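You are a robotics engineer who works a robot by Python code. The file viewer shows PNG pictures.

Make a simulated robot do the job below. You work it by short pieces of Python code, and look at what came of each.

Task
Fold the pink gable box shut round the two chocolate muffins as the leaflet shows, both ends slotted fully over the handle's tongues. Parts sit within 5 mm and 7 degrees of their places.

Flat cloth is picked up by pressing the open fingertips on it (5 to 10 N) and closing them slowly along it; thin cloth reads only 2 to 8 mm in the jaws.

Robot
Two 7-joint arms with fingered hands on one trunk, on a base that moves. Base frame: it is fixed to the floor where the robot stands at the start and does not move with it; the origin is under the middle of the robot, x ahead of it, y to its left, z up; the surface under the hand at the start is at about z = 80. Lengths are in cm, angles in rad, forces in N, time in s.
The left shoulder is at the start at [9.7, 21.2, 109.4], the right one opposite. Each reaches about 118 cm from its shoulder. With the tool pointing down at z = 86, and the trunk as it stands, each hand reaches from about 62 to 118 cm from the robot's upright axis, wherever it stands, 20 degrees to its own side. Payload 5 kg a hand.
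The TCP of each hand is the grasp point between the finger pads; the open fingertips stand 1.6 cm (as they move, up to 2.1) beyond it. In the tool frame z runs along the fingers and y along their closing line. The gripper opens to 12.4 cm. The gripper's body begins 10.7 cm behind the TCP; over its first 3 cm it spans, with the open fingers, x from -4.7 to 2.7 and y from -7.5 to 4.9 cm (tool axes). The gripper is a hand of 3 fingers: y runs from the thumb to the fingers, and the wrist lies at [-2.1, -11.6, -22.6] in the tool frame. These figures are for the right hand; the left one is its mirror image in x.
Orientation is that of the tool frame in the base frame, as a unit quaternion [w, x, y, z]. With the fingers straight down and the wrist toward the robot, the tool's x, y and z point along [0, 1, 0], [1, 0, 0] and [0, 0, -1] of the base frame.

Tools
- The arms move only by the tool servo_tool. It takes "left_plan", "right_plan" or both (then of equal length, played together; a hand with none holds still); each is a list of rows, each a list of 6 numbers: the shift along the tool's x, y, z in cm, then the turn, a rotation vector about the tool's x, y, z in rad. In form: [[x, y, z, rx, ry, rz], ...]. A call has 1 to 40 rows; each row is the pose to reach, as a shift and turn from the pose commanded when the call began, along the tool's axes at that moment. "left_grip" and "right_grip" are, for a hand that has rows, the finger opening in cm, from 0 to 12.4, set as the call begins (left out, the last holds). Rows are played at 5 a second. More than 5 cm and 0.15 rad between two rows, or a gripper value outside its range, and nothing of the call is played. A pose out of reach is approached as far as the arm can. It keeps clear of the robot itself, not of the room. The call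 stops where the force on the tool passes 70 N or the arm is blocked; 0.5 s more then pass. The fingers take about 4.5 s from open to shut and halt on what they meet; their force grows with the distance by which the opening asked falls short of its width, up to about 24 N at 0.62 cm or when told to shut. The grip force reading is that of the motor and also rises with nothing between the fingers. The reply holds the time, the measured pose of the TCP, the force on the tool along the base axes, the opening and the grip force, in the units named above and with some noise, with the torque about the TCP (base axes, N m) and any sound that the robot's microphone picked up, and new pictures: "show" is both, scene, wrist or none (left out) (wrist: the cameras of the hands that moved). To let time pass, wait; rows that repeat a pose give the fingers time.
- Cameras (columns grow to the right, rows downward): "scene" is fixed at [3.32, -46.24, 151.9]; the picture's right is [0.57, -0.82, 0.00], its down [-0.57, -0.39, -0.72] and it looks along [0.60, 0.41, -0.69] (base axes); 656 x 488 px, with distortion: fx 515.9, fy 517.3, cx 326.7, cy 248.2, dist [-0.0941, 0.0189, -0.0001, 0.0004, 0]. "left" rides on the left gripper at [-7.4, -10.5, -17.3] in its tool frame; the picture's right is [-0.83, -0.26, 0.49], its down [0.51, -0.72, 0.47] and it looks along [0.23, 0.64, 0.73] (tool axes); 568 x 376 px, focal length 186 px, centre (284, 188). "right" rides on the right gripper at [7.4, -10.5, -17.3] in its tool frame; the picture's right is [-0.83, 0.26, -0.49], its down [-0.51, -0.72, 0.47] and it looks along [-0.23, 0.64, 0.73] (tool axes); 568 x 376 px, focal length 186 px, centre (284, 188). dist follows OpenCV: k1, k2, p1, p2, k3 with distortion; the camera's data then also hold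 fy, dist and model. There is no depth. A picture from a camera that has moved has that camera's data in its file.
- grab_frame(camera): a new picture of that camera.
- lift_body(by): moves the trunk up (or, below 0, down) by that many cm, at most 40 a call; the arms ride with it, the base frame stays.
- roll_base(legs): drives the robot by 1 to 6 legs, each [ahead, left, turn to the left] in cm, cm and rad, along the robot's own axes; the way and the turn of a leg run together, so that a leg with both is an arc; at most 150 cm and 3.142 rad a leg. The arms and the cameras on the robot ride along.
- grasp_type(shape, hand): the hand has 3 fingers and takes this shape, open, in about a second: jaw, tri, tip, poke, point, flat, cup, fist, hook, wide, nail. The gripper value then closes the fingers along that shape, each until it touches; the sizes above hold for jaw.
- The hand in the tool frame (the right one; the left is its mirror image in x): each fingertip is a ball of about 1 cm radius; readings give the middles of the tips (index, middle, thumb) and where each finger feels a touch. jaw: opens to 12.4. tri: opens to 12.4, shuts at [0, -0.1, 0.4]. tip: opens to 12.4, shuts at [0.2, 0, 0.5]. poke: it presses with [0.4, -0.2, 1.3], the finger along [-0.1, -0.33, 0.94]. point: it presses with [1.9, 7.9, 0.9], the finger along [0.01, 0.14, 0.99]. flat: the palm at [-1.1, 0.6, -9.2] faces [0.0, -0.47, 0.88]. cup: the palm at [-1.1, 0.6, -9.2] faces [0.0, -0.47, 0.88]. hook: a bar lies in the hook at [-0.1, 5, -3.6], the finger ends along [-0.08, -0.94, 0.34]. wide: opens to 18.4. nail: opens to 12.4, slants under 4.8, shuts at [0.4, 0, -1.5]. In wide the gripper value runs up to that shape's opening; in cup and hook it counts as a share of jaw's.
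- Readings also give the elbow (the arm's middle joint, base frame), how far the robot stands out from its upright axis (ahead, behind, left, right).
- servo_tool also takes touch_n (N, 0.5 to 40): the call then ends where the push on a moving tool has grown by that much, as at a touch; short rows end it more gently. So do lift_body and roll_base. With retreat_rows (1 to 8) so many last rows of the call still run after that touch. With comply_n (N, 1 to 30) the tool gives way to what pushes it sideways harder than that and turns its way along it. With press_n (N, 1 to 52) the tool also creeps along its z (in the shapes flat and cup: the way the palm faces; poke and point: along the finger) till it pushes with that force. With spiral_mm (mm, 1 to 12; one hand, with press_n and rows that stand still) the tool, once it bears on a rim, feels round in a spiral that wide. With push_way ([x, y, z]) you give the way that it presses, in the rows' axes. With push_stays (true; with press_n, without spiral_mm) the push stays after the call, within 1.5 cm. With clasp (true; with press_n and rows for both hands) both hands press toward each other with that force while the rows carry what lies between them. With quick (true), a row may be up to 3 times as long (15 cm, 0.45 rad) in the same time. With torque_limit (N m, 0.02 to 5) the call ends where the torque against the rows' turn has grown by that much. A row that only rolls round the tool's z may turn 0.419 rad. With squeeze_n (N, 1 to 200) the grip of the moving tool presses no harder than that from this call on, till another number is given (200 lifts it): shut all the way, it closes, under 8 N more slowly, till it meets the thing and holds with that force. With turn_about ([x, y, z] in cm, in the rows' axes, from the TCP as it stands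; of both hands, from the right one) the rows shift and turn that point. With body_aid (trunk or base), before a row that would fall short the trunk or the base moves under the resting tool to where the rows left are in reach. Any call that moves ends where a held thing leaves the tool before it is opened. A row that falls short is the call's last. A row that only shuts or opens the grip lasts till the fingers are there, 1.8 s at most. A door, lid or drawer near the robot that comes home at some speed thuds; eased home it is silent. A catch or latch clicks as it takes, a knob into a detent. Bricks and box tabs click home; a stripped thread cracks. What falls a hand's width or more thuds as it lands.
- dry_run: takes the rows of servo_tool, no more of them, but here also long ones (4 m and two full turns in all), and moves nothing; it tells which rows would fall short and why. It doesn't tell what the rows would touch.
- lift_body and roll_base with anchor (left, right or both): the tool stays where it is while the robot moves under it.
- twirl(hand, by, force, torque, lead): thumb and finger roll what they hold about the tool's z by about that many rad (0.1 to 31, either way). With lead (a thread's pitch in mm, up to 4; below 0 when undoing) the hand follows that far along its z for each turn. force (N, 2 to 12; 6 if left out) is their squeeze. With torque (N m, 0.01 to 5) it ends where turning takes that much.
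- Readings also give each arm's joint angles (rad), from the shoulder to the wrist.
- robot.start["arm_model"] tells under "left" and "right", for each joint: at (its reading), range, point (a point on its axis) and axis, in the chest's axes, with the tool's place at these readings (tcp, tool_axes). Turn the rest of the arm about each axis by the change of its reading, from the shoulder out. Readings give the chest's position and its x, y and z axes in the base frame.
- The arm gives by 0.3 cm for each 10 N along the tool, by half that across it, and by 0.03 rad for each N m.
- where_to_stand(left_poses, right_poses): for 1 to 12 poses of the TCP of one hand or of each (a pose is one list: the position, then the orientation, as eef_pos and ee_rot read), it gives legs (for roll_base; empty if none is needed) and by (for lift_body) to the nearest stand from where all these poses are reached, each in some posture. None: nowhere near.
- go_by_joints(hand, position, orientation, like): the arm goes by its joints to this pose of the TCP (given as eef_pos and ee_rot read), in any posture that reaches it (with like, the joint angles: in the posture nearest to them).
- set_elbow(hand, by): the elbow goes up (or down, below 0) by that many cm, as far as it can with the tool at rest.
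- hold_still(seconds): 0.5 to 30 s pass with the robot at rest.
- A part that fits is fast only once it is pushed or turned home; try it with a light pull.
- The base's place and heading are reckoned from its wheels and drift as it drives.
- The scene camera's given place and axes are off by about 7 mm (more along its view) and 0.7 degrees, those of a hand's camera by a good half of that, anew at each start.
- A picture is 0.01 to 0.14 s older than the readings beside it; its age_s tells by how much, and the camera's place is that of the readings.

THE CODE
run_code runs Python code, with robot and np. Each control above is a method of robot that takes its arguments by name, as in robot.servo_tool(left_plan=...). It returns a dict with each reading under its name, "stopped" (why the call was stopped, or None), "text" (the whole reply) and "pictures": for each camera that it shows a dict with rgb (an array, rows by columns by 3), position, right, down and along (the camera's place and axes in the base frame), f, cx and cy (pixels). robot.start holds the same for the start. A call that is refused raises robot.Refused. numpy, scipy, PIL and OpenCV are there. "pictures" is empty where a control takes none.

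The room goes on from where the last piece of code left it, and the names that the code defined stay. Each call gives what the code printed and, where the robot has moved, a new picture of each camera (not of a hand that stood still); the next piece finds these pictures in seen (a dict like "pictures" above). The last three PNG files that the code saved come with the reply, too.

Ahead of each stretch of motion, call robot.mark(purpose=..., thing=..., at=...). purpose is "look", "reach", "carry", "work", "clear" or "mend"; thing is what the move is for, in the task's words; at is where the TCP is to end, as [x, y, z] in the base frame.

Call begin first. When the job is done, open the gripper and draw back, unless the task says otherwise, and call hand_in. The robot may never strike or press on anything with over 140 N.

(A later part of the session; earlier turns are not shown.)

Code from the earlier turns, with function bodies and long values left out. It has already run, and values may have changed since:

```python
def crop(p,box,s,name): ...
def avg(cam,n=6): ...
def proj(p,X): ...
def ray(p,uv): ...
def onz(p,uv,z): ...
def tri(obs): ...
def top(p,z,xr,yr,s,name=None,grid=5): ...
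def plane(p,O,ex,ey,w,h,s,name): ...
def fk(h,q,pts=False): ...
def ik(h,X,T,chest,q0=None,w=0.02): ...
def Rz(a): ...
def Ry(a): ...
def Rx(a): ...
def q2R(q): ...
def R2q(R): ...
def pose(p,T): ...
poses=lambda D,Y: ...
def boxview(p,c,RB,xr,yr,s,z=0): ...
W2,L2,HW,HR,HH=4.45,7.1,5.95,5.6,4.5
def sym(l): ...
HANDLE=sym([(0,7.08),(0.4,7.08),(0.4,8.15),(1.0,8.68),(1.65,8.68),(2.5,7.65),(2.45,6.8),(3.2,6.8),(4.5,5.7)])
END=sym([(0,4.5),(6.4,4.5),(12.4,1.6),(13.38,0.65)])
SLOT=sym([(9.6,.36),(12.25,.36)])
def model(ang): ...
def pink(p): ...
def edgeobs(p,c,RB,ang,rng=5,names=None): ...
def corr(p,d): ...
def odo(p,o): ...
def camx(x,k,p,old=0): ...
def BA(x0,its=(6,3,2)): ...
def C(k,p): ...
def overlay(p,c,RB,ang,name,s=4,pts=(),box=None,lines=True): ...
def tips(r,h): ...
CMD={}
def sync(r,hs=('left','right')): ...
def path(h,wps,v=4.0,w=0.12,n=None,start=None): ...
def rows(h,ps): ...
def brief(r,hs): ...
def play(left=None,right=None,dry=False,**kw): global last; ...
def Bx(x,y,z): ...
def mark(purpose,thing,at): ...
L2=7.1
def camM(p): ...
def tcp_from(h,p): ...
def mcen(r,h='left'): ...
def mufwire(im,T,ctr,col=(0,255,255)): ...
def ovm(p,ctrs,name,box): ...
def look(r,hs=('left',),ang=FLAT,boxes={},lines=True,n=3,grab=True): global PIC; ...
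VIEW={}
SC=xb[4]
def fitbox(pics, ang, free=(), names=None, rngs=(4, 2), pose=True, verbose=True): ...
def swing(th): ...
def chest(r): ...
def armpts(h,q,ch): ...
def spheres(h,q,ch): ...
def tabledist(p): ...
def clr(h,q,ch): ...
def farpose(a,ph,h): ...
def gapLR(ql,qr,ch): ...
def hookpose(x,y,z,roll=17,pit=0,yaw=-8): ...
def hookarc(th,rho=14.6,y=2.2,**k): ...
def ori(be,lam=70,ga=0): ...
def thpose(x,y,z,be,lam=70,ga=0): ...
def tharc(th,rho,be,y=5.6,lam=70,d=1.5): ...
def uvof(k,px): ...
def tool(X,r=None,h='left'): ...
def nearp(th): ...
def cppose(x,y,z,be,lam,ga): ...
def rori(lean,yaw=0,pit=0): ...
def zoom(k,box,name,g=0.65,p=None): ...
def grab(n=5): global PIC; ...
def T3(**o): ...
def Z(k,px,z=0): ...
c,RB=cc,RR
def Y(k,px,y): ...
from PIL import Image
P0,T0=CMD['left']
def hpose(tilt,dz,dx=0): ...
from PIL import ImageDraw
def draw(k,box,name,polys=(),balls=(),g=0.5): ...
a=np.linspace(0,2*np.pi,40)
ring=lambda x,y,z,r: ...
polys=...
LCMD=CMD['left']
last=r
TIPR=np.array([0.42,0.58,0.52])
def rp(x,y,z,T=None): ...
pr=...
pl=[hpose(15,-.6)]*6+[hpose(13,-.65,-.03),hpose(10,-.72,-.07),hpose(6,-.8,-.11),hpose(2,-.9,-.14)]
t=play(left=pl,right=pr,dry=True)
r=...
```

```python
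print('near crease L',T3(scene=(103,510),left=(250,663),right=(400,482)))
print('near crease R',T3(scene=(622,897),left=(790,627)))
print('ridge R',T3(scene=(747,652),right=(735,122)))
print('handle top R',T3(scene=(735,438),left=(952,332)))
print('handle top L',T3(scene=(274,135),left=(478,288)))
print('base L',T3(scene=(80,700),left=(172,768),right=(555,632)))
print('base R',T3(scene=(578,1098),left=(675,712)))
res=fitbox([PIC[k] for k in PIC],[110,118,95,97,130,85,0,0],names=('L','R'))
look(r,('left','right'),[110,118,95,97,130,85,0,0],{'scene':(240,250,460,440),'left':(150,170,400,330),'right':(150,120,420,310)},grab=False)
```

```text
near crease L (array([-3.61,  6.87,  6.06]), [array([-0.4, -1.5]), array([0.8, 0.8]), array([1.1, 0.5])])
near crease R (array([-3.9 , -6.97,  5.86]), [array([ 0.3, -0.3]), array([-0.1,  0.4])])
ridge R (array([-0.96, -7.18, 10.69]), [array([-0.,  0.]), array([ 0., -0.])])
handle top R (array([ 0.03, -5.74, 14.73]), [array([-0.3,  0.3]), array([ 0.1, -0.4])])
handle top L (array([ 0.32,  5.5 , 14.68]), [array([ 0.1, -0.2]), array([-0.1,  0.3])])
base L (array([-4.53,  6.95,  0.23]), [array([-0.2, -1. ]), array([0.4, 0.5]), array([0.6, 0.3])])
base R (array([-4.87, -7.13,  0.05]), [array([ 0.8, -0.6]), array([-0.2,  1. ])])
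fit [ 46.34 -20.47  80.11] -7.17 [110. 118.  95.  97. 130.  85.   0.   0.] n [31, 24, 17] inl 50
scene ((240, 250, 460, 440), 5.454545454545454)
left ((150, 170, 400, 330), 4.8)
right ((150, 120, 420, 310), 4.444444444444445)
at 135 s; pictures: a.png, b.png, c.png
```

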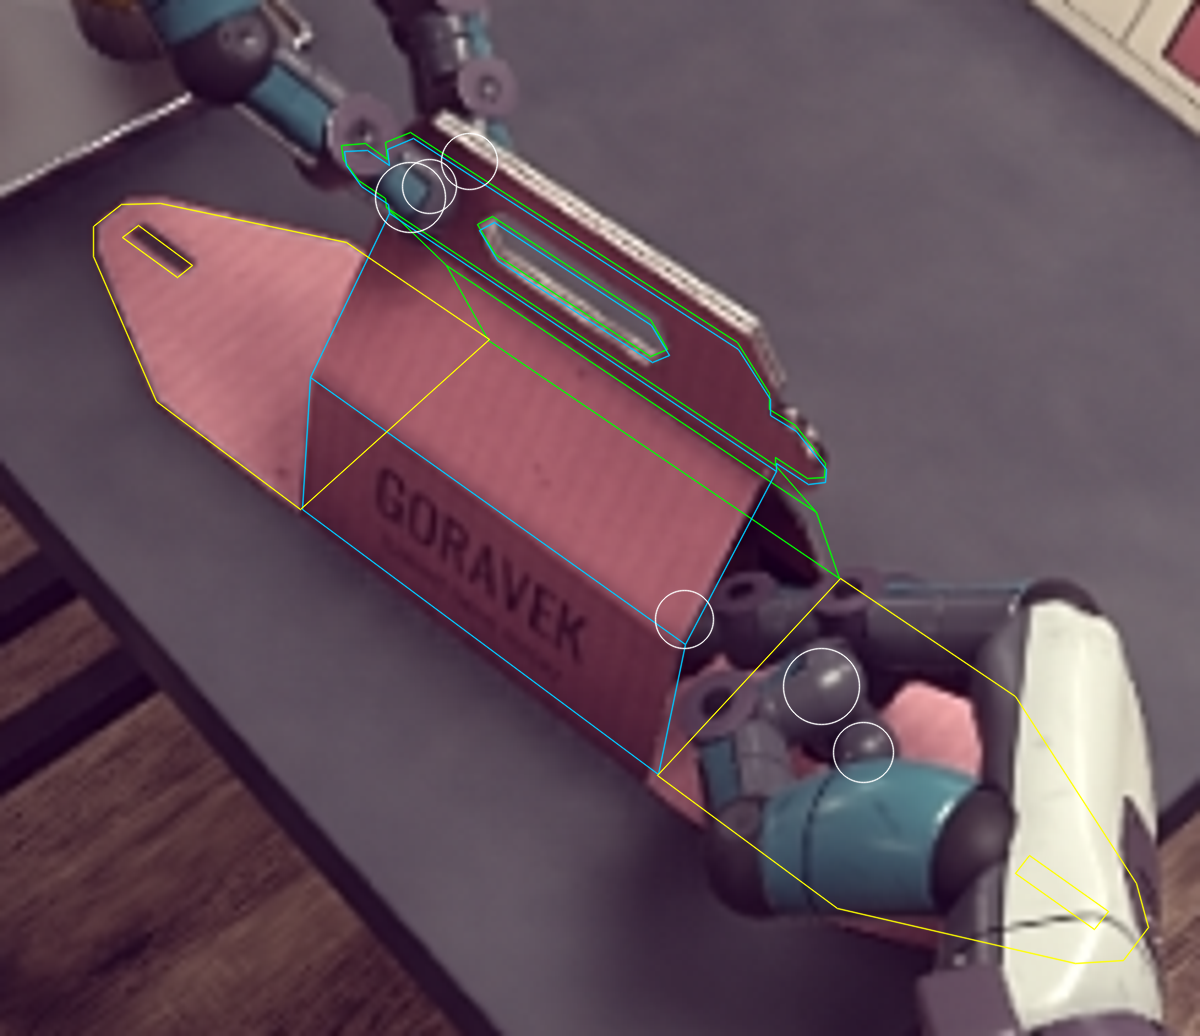

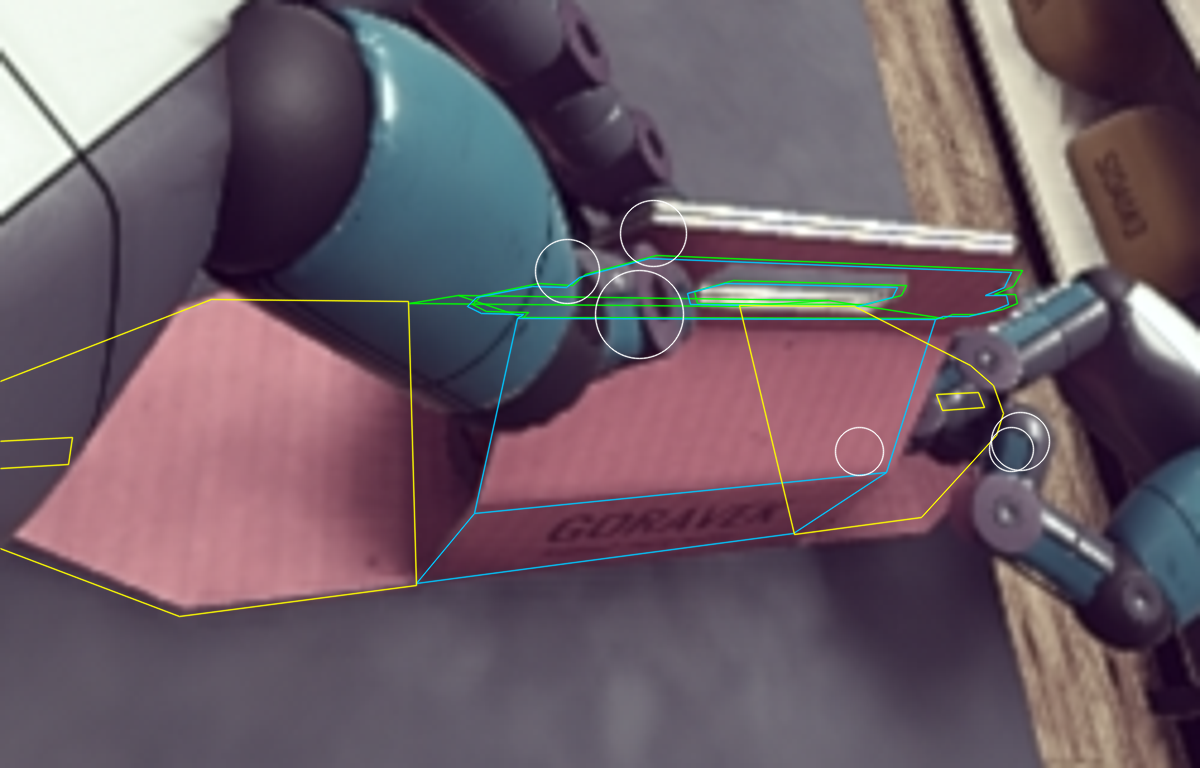

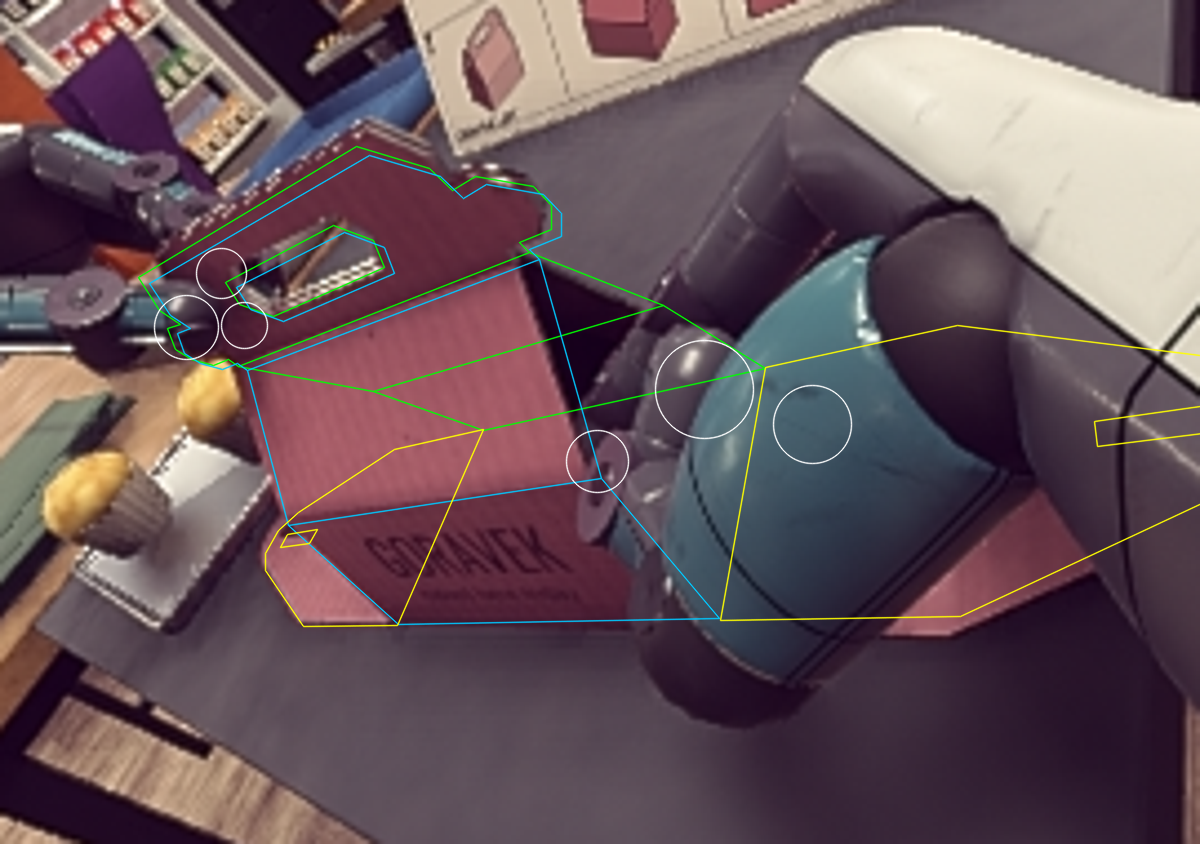

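```python
TIPR=np.array([0.46,0.13,0.44])
pr=[rp(*p) for p in [(-2.0,-6.45,5.8),(-1.1,-6.55,6.15),(-0.2,-6.6,6.25),(0.55,-6.45,6.05),(1.05,-6.3,5.8),(1.45,-6.2,5.6),(1.8,-6.15,5.5),(2.1,-6.15,5.45),(2.35,-6.15,5.45)]]
RB0=RB.copy();c0=c.copy()
def hp(x,z,tilt,y=5.48): return (c0+RB0@np.array([x,y,z]),RB0@Ry(tilt)@RB0.T@T0)
print(RB.T@(CMD['left'][0]-c))
pl=[CMD['left']]*4+[hp(.07,12.1,1.5),hp(.07,12.0,1),hp(.06,11.88,0),hp(.05,11.76,-1),hp(.04,11.65,-2)]
t=play(left=pl,right=pr,dry=True)
if 'every row' in t:
    mark('work','far roof crease of the pink gable box',pr[-1][0])
    r=play(left=pl,right=pr,touch_n=8)
    if not r['stopped']: CMD['left']=pl[-1];CMD['right']=pr[-1]
    print([RB.T@(t-c) for t in tips(r,'right')])
    grab(5)
    zoom('scene',(285,255,435,405),'a.png',0.55)
    zoom('left',(210,170,400,330),'b.png',0.6)
    zoom('right',(130,140,340,330),'c.png',0.5)
```

```text
[ 0.07  5.48 12.17]
dry 9 every row is in reach
left fingertips at the last pose, as now bent (base frame): [[47.7, -16.0, 92.2], [47.8, -14.6, 90.3], [45.9, -15.2, 91.9]]
right fingertips at the last pose, as now bent (base frame): [[48.1, -26.9, 85.5], [46.9, -33.1, 86.2], [46.9, -31.7, 88.0]]
  resync left [0.05 0.   0.62]
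t 137.9 stopped None ['left_touch: [[-0.91, 0.09, 0.4], [1.8, 0.42, 0.79], [-0.14, -0.35, 0.19]]', 'right_touch: [[1.26, 1.06, -0.5], -, -]', "left joints allow a turn about the tool's z of: [3.665, -2.269]", "right joints allow a turn about the tool's z of: [6.283, -0.349]"]
  left pos [47.1, -14.99, 92.38] box [ 0.08  5.49 12.27] F [1.5, 1.1, 12.2] M [-0.06, 0.01, 0.03] gap 0.48 gf 22.7 tips [[-1.0, 0.75, 0.38], [1.53, 0.86, 0.32], [-0.12, -0.98, 0.22]] q [1.627, 0.887, -0.944, 1.927, 1.251, -0.801, 1.295]
  right pos [47.96, -27.53, 85.27] box [ 2.34 -6.88  5.16] F [-0.9, -1.3, -1.6] M [-0.02, -0.01, -0.02] gap 0.0 gf 0.0 tips [[0.46, 0.13, 0.44], [-1.31, -0.41, -5.67], [0.88, -0.5, -4.96]] q [1.087, 0.546, -0.342, 1.84, -1.936, 0.859, -2.257]
[array([ 2.46, -6.3 ,  5.42]), array([  1.93, -12.63,   6.06]), array([  1.83, -11.15,   7.82])]
scene (285, 255, 435, 405) 7.333333333333333
left (210, 170, 400, 330) 6.315789473684211
right (130, 140, 340, 330) 5.714285714285714
at 138 s; pictures: scene, right, left, a.png, b.png, c.png
```

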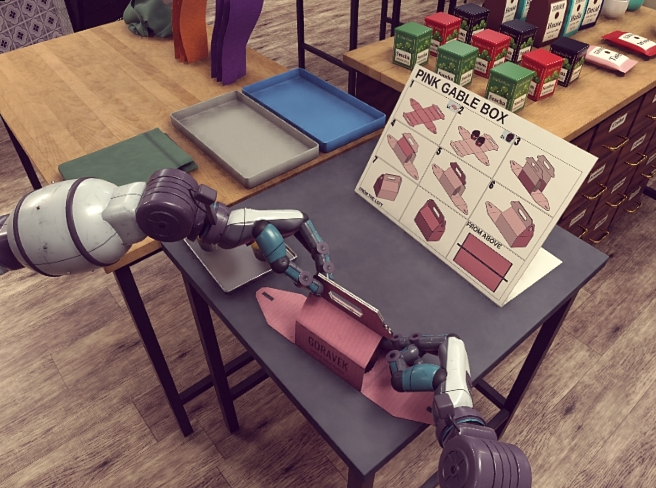

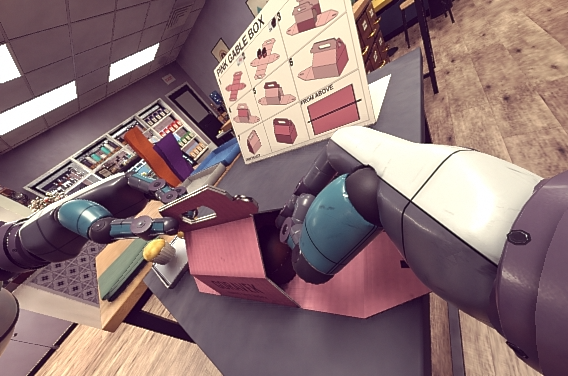

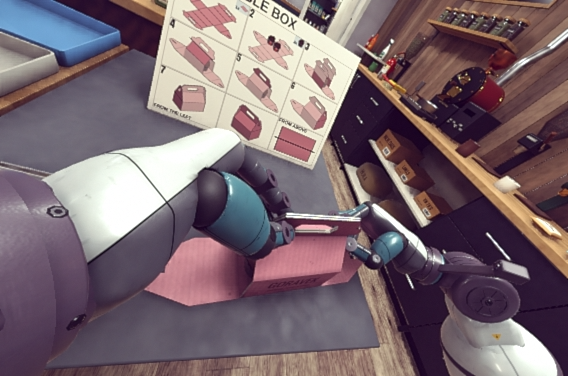

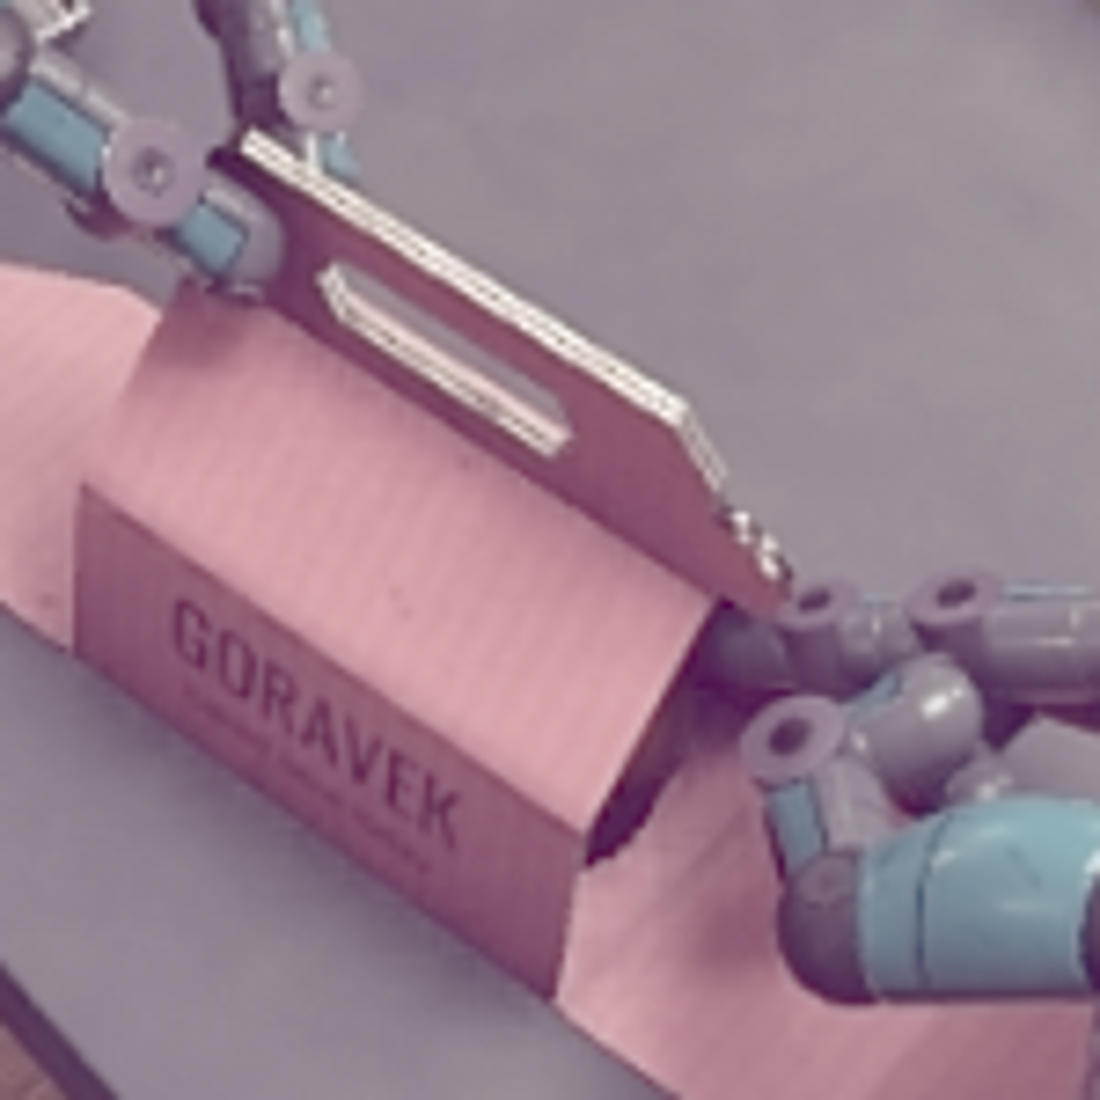

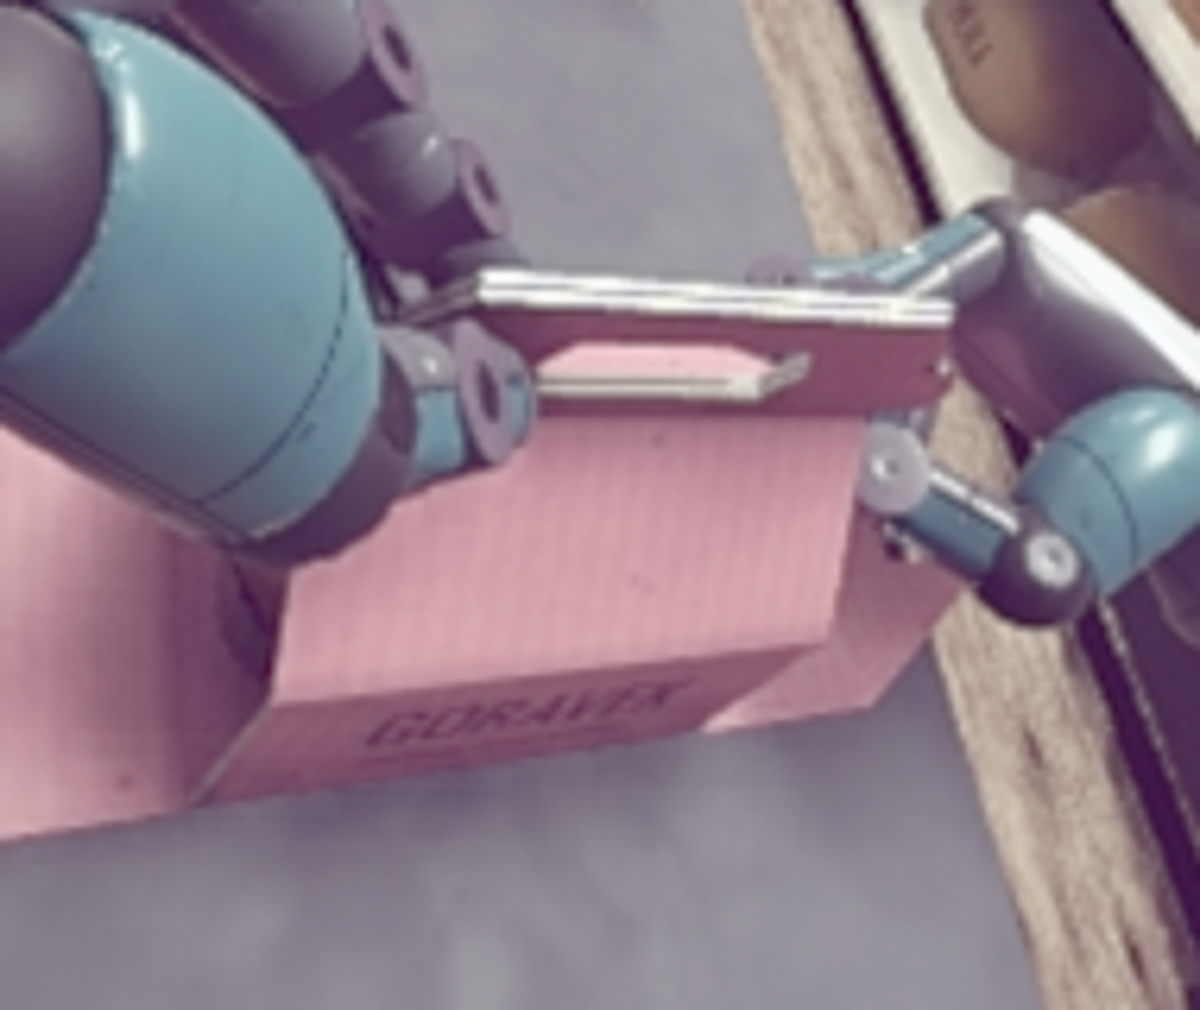

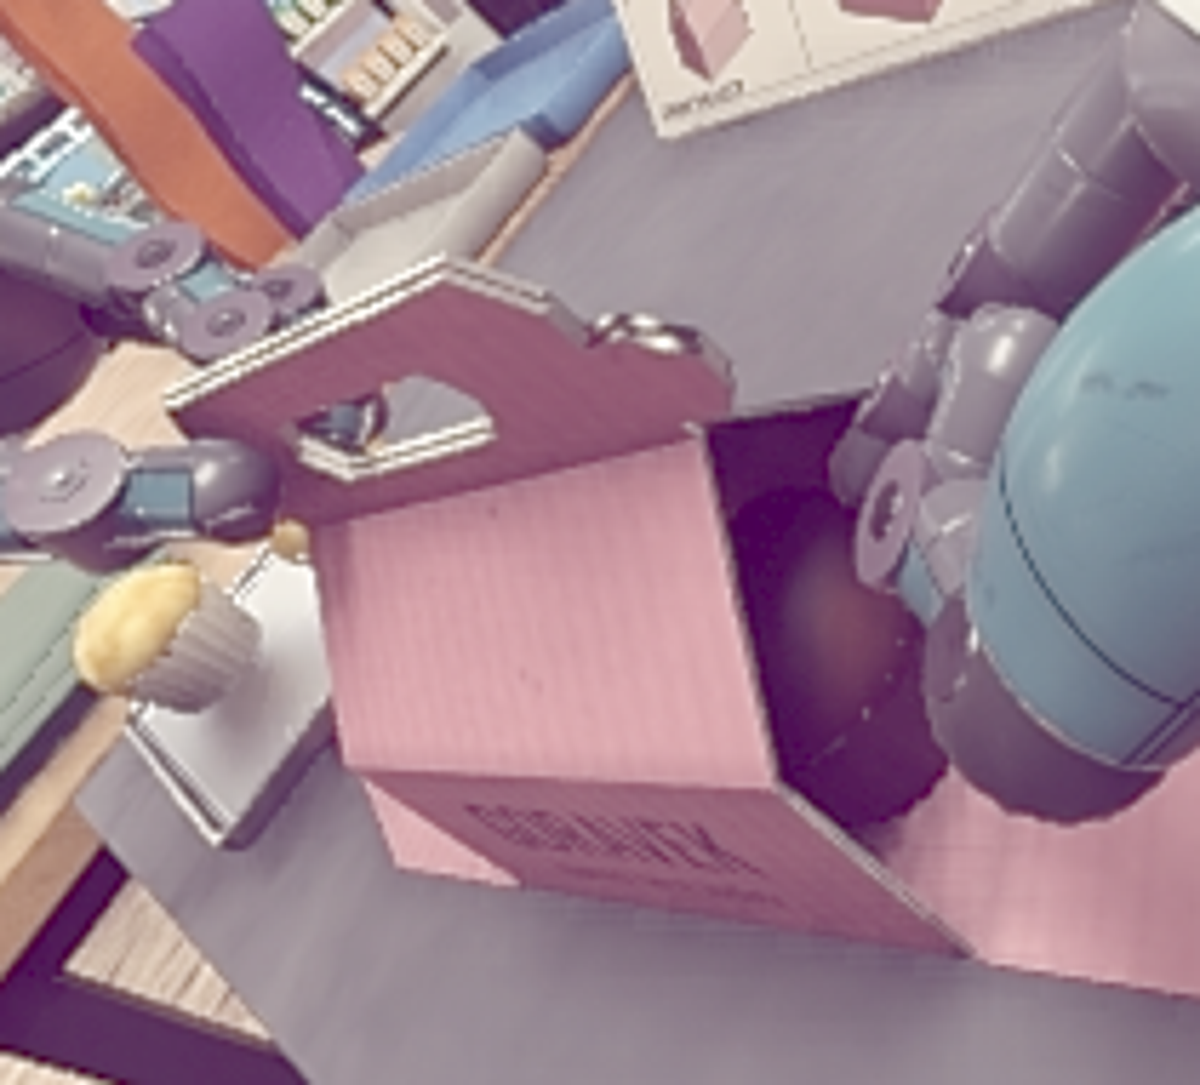

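```python
print('near crease L',T3(scene=(83,482),left=(272,706),right=(345,768)))
print('near crease R',T3(scene=(583,838),left=(826,641),right=(778,790)))
print('ridge R',T3(scene=(715,603),right=(698,440),left=(866,418)))
print('handle top R',T3(scene=(681,412),left=(950,313),right=(445,268)))
print('handle top L',T3(scene=(248,138),left=(480,287),right=(167,405)))
print('base L',T3(scene=(75,655),left=(190,803),right=(520,886)))
print('base R',T3(scene=(553,1002),left=(700,730),right=(975,958)))
print(HANDLE,SLOT,END,W2,L2,HW,HR,HH,SC)
A=[97,132,90,93,135,90,0,0]
res=fitbox([PIC[k] for k in PIC],A,names=('L','R','n0','n1'),free=(3,4))
grab(12)
zoom('right',(200,175,270,230),'c.png',0.7)
zoom('scene',(365,300,405,345),'a.png',0.7)
```

```text
near crease L (array([-4.04,  6.85,  6.08]), [array([-0.4, -0.7]), array([ 0.6, -0.3]), array([0.6, 0.7])])
near crease R (array([-3.93, -7.02,  6.04]), [array([ 0.2, -0.7]), array([0. , 0.1]), array([0.4, 1.1])])
ridge R (array([-0.08, -7.01,  9.97]), [array([-0.2, -0.6]), array([0.8, 0.2]), array([0.3, 0.3])])
handle top R (array([ 0.2 , -5.58, 14.39]), [array([0. , 0.1]), array([-0.1, -0.1]), array([-0.1, -0. ])])
handle top L (array([ 0.12,  5.6 , 14.32]), [array([-0.2,  0.2]), array([ 0. , -0.4]), array([ 0., -0.])])
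base L (array([-4.56,  6.88,  0.32]), [array([-0.1, -1.2]), array([0.4, 0.6]), array([0.8, 0.5])])
base R (array([-4.45, -7.01,  0.29]), [array([ 0.2, -0.5]), array([-0. ,  0.1]), array([0.3, 0.7])])
[(0, 7.08), (0.4, 7.08), (0.4, 8.15), (1.0, 8.68), (1.65, 8.68), (2.5, 7.65), (2.45, 6.8), (3.2, 6.8), (4.5, 5.7), (4.5, -5.7), (3.2, -6.8), (2.45, -6.8), (2.5, -7.65), (1.65, -8.68), (1.0, -8.68), (0.4, -8.15), (0.4, -7.08), (0, -7.08)] [(9.6, 0.36), (12.25, 0.36), (12.25, -0.36), (9.6, -0.36)] [(0, 4.5), (6.4, 4.5), (12.4, 1.6), (13.38, 0.65), (13.38, -0.65), (12.4, -1.6), (6.4, -4.5), (0, -4.5)] 4.45 7.1 5.95 5.6 4.5 0.9890211852408519
fit [ 46.39 -20.45  80.11] -5.89 [ 97.   132.    90.    93.03 133.46  90.     0.     0.  ] n [47, 28, 39] inl 102
right (200, 175, 270, 230) 17.142857142857142
scene (365, 300, 405, 345) 24.444444444444443
at 138 s; pictures: c.png, a.png
```

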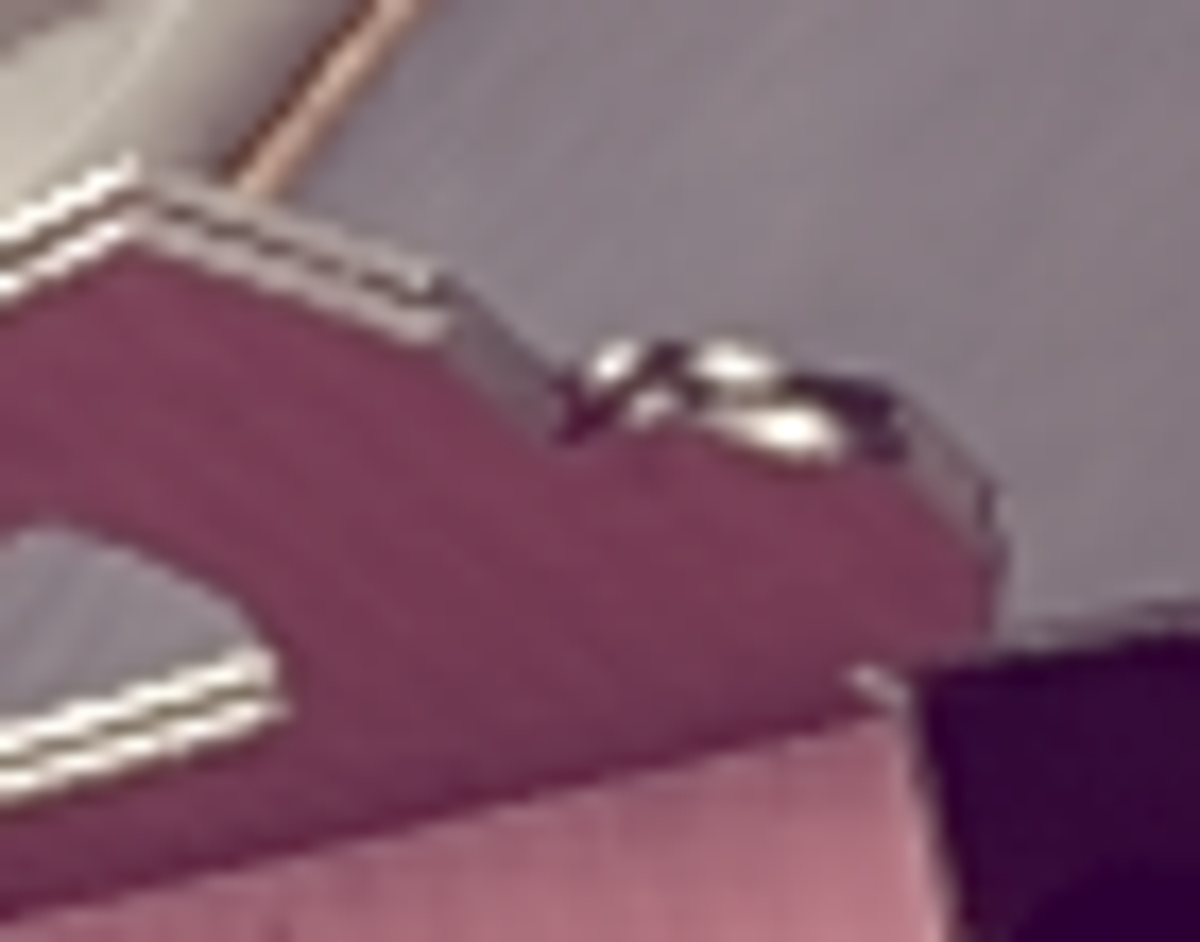

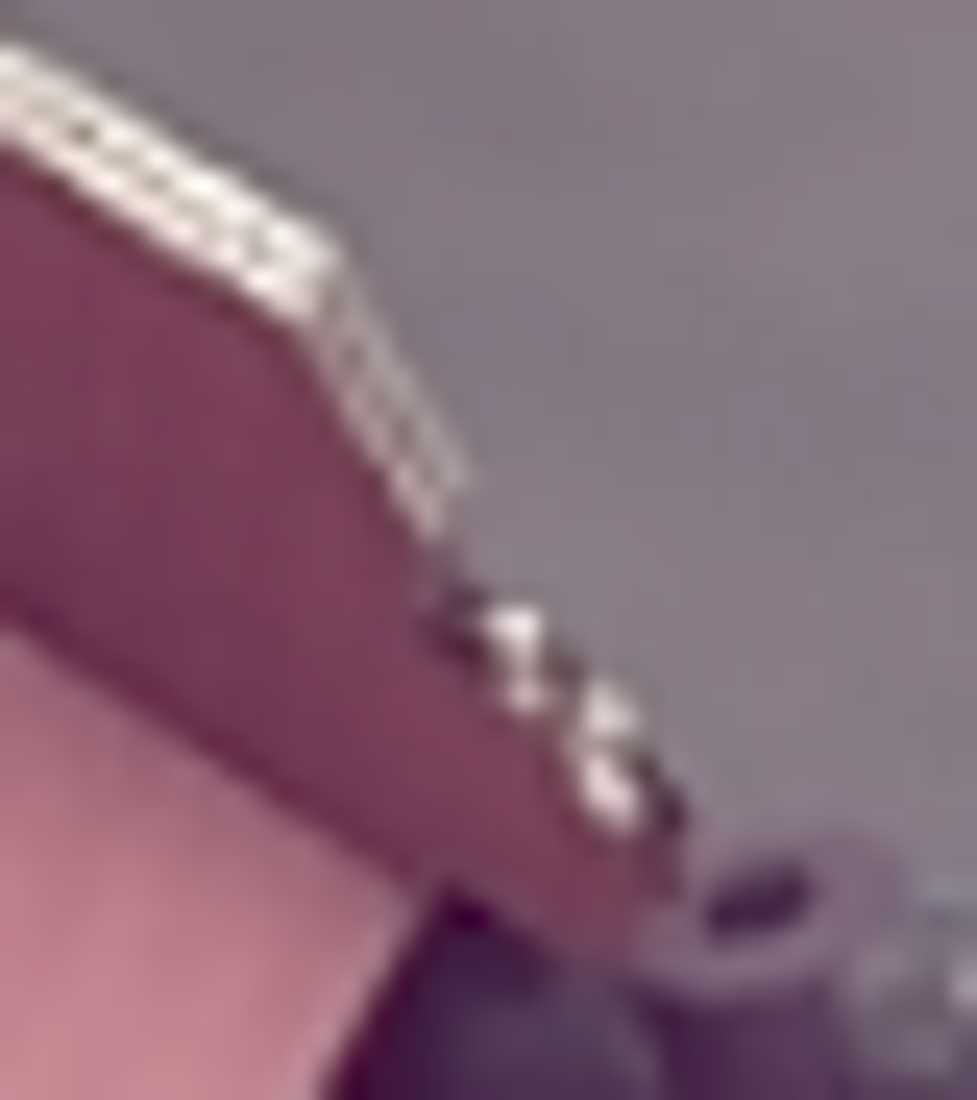

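```python
import cv2
c,RB,_=res
def rect(k,o,e1,e2,r1,r2,s=100,g=0.7,grid=0.5):
    u=np.arange(r1[0],r1[1],1/s);v=np.arange(r2[1],r2[0],-1/s);U,V=np.meshgrid(u,v)
    X=c+(np.array(o,float)+U.reshape(-1,1)*np.array(e1,float)+V.reshape(-1,1)*np.array(e2,float))@RB.T
    uv=proj(PIC[k],X).reshape(*U.shape,2).astype(np.float32)
    im=cv2.remap((255*(PIC[k]['rgb']/255.)**g).astype(np.uint8),uv[...,0]-OFF,uv[...,1]-OFF,cv2.INTER_CUBIC)
    im=Image.fromarray(im);d=ImageDraw.Draw(im)
    for a in np.arange(np.ceil(r1[0]/grid)*grid,r1[1],grid):
        for b in np.arange(np.ceil(r2[0]/grid)*grid,r2[1],grid):
            x,y=(a-r1[0])*s,(r2[1]-b)*s;w=3 if (a%1==0 and b%1==0) else 1;d.ellipse([x-w,y-w,x+w,y+w],fill=(0,255,0))
    for a in np.arange(np.ceil(r1[0]),r1[1]):d.text(((a-r1[0])*s+3,3),str(int(a)),fill=(255,255,0))
    for b in np.arange(np.ceil(r2[0]),r2[1]):d.text((3,(r2[1]-b)*s+3),str(int(b)),fill=(255,255,0))
    return im
OFF=0.5
def side(ims,name):
    W=sum(i.width for i in ims);H=max(i.height for i in ims);o=Image.new('RGB',(W,H));x=0
    for i in ims:o.paste(i,(x,0));x+=i.width
    o.save(name)
side([rect(k,(-0.15,0,0),(0,-1,0),(0,0,1),(4.5,10),(8.5,15.2),120) for k in('right','scene')],'a.png')
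```

```text
at 138 s; pictures: a.png
```

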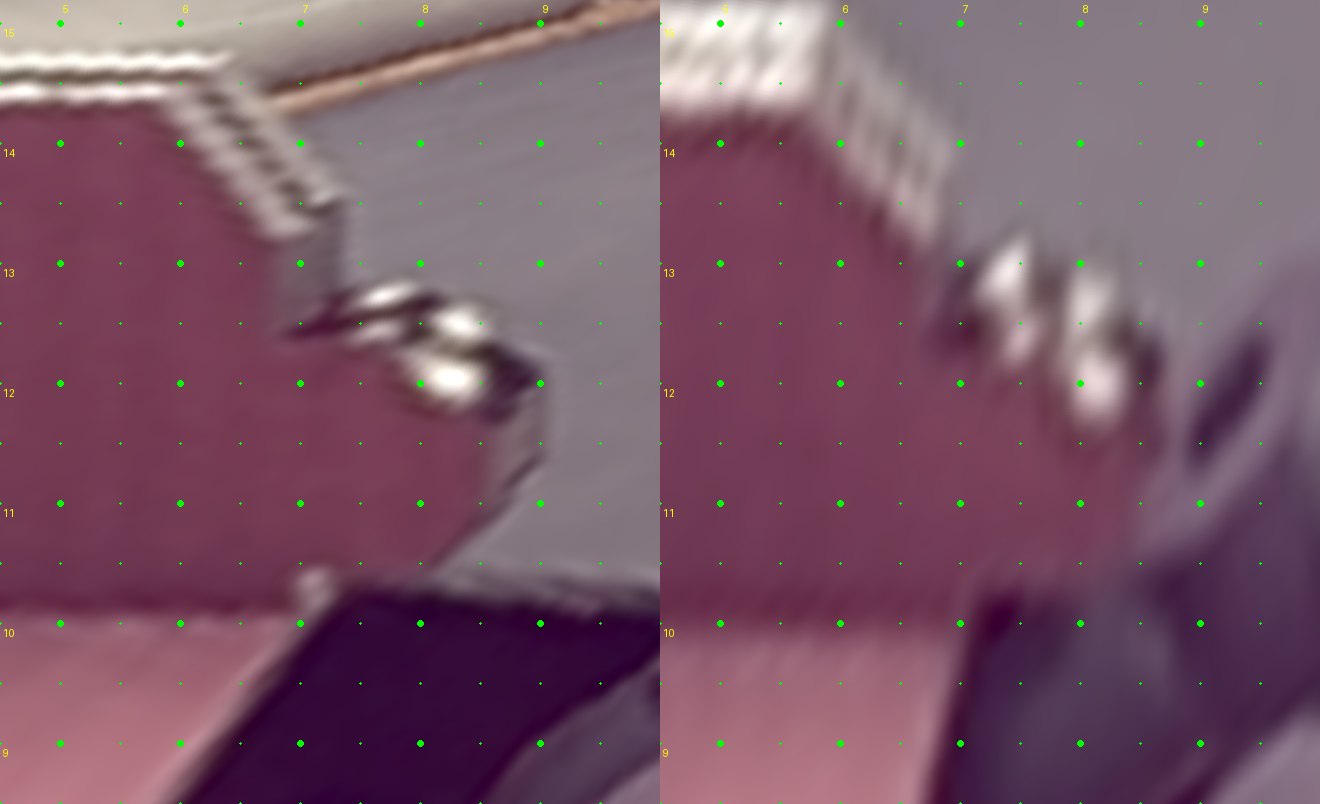

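```python
side([rect(k,(0,0,-0.09),(0,-1,0),(1,0,0),(12,25),(-16,16),32,grid=1) for k in('scene','right','left')],'a.png')
ch=chest(last);q=np.array(last['right_joint angles'])
for p in [(1.2,-14,5),(0.3,-22,0.6),(0.3,-20.4,-1.4),(1.3,-16,6),(1.3,-8.2,8.6)]:
    X,T=rp(*p);q,e,m=ik('right',X,T,ch,q);print(p,q,round(e,3),round(m,2),clr('right',q,ch))
```

```text
(1.2, -14, 5) [ 1.1   0.8  -0.44  1.83 -1.65  0.69 -2.35] 0.001 0.65 (np.float64(17.4), np.float64(53.8))
(0.3, -22, 0.6) [ 0.94  0.78 -0.24  1.75 -1.5   0.8  -2.62] 0.0 0.38 (np.float64(22.6), np.float64(60.6))
(0.3, -20.4, -1.4) [ 0.94  0.77 -0.28  1.74 -1.51  0.76 -2.63] 0.0 0.37 (np.float64(20.2), np.float64(58.8))
(1.3, -16, 6) [ 1.14  0.88 -0.49  1.82 -1.56  0.65 -2.38] 0.001 0.62 (np.float64(19.6), np.float64(55.9))
(1.3, -8.2, 8.6) [ 1.4   0.93 -0.85  1.88 -1.75  0.48 -2.05] 0.0 0.63 (np.float64(15.1), np.float64(49.6))
at 138 s; pictures: a.png
```

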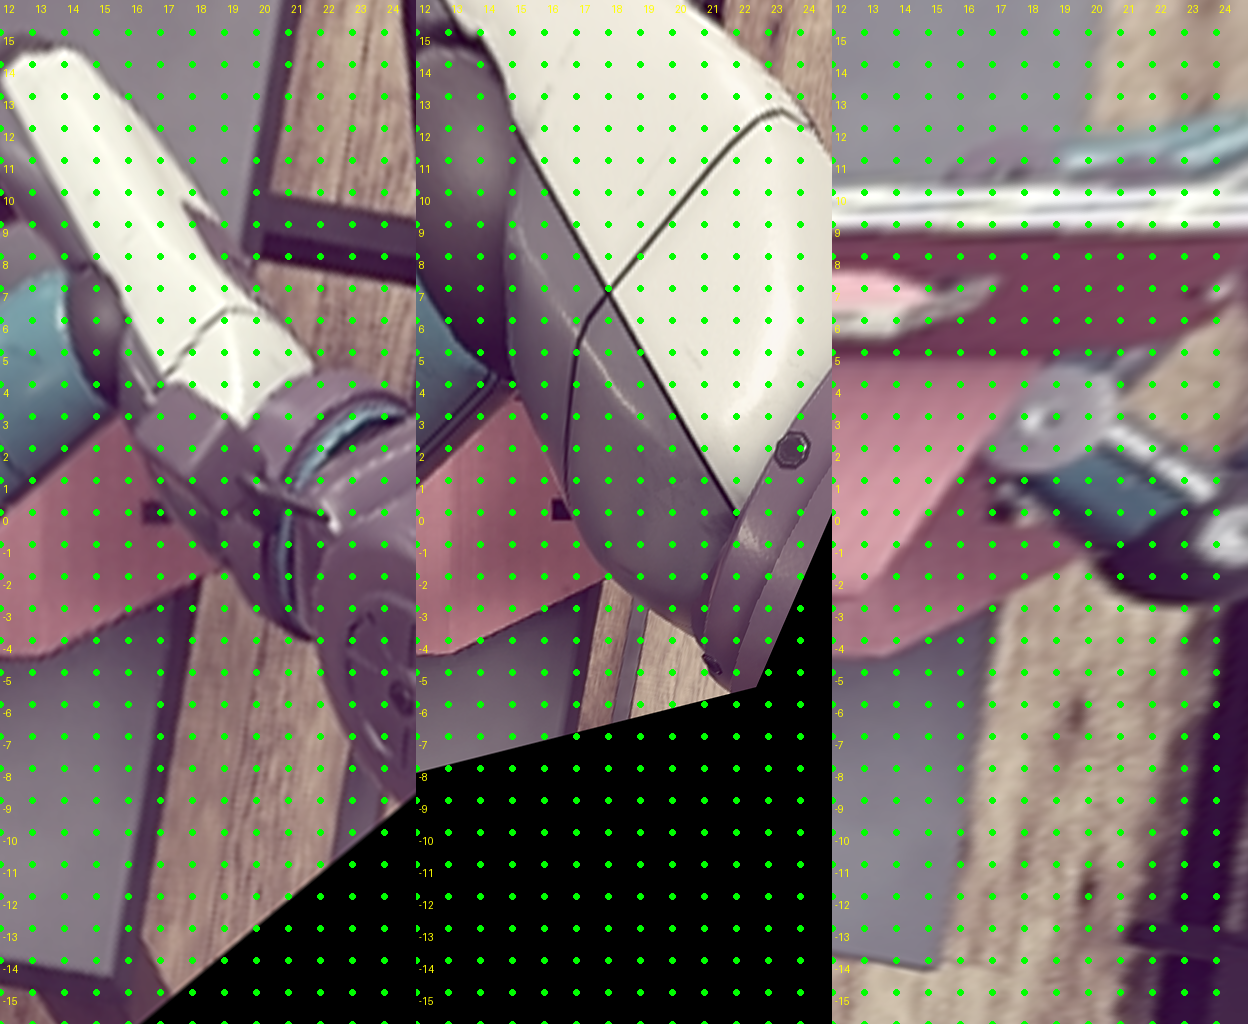

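```python
def arcR(phi,rho,x,off=0.95):
    a=np.radians(phi);return (x,-7.05-rho*np.cos(a)-off*np.sin(a),0.05+rho*np.sin(a)-off*np.cos(a))
P1=[(2.1,-7.3,5.6),(1.8,-10,5.6),(1.4,-13.5,5.0),(1.1,-17,4.0),(0.9,-20.0,2.6),(0.8,-21.7,1.0),(0.8,-22.0,-0.6),(0.8,-21.3,-1.6),(0.8,-20.4,-1.8),(0.8,-19.75,-1.5)]
P2=[(0.8,-19.6,-0.6),(0.8,-19.6,0.6)]+[arcR(*a) for a in[(14,12.55,.8),(21,12.55,.8),(28,12.5,.85),(35,12.4,.95),(42,12.2,1.15),(49,11.8,1.3),(56,11.1,1.4),(63,10.3,1.4),(69,9.6,1.4),(74,9.15,1.4),(77,9.0,1.4)]]
pr1=[rp(*p) for p in P1];pr2=[rp(*p) for p in P2]
pl=[CMD['left']]+[hp(.04-.12*u,11.65-.45*u,-2) for u in np.linspace(0,1,6)[1:]]
t1=play(left=pl,right=pr1+pr2,dry=True)
if 'every row' in t1:
    mark('reach','right end of the pink gable box',pr1[-1][0])
    r=play(left=pl,right=pr1)
    if not r['stopped']: CMD['left']=pl[-1];CMD['right']=pr1[-1]
    print([RB.T@(t-c) for t in tips(r,'right')])
    grab(3)
    zoom('scene',(285,255,485,455),'a.png',0.55)
    zoom('right',(130,140,340,330),'c.png',0.5)
```

```text
dry 23 every row is in reach
left fingertips at the last pose, as now bent (base frame): [[47.5, -16.0, 91.9], [47.8, -14.5, 89.9], [45.9, -15.2, 91.4]]
right fingertips at the last pose, as now bent (base frame): [[46.8, -30.7, 88.7], [45.6, -36.9, 89.4], [45.7, -35.4, 91.2]]
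t 140.2 stopped None ['left_touch: [[-0.83, 0.08, 0.43], [1.89, 0.43, 0.91], [-0.08, -0.32, 0.2]]', "left joints allow a turn about the tool's z of: [3.665, -2.269]", "right joints allow a turn about the tool's z of: [6.283, -0.175]"]
  left pos [46.8, -14.96, 91.72] box [-0.16  5.5  11.61] F [-0.1, 2.1, 9.7] M [-0.04, -0.01, 0.07] gap 0.44 gf 22.3 tips [[-0.92, 0.68, 0.47], [1.53, 0.86, 0.32], [0.08, -1.05, 0.31]] q [1.62, 0.89, -0.946, 1.932, 1.246, -0.799, 1.297]
  right pos [44.97, -40.72, 78.34] box [  0.67 -20.31  -1.77] F [0.8, 0.2, 0.0] M [-0.02, 0.02, 0.02] gap 0.0 gf 0.0 tips [[0.46, 0.13, 0.44], [-1.29, -0.39, -5.63], [0.87, -0.34, -5.04]] q [0.929, 0.665, -0.185, 1.723, -1.592, 0.859, -2.632]
[array([  0.79, -19.73,  -1.51]), array([  0.29, -26.02,  -0.87]), array([  0.33, -24.66,   0.91])]
scene (285, 255, 485, 455) 5.5
right (130, 140, 340, 330) 5.714285714285714
at 140 s; pictures: scene, right, left, a.png, c.png
```

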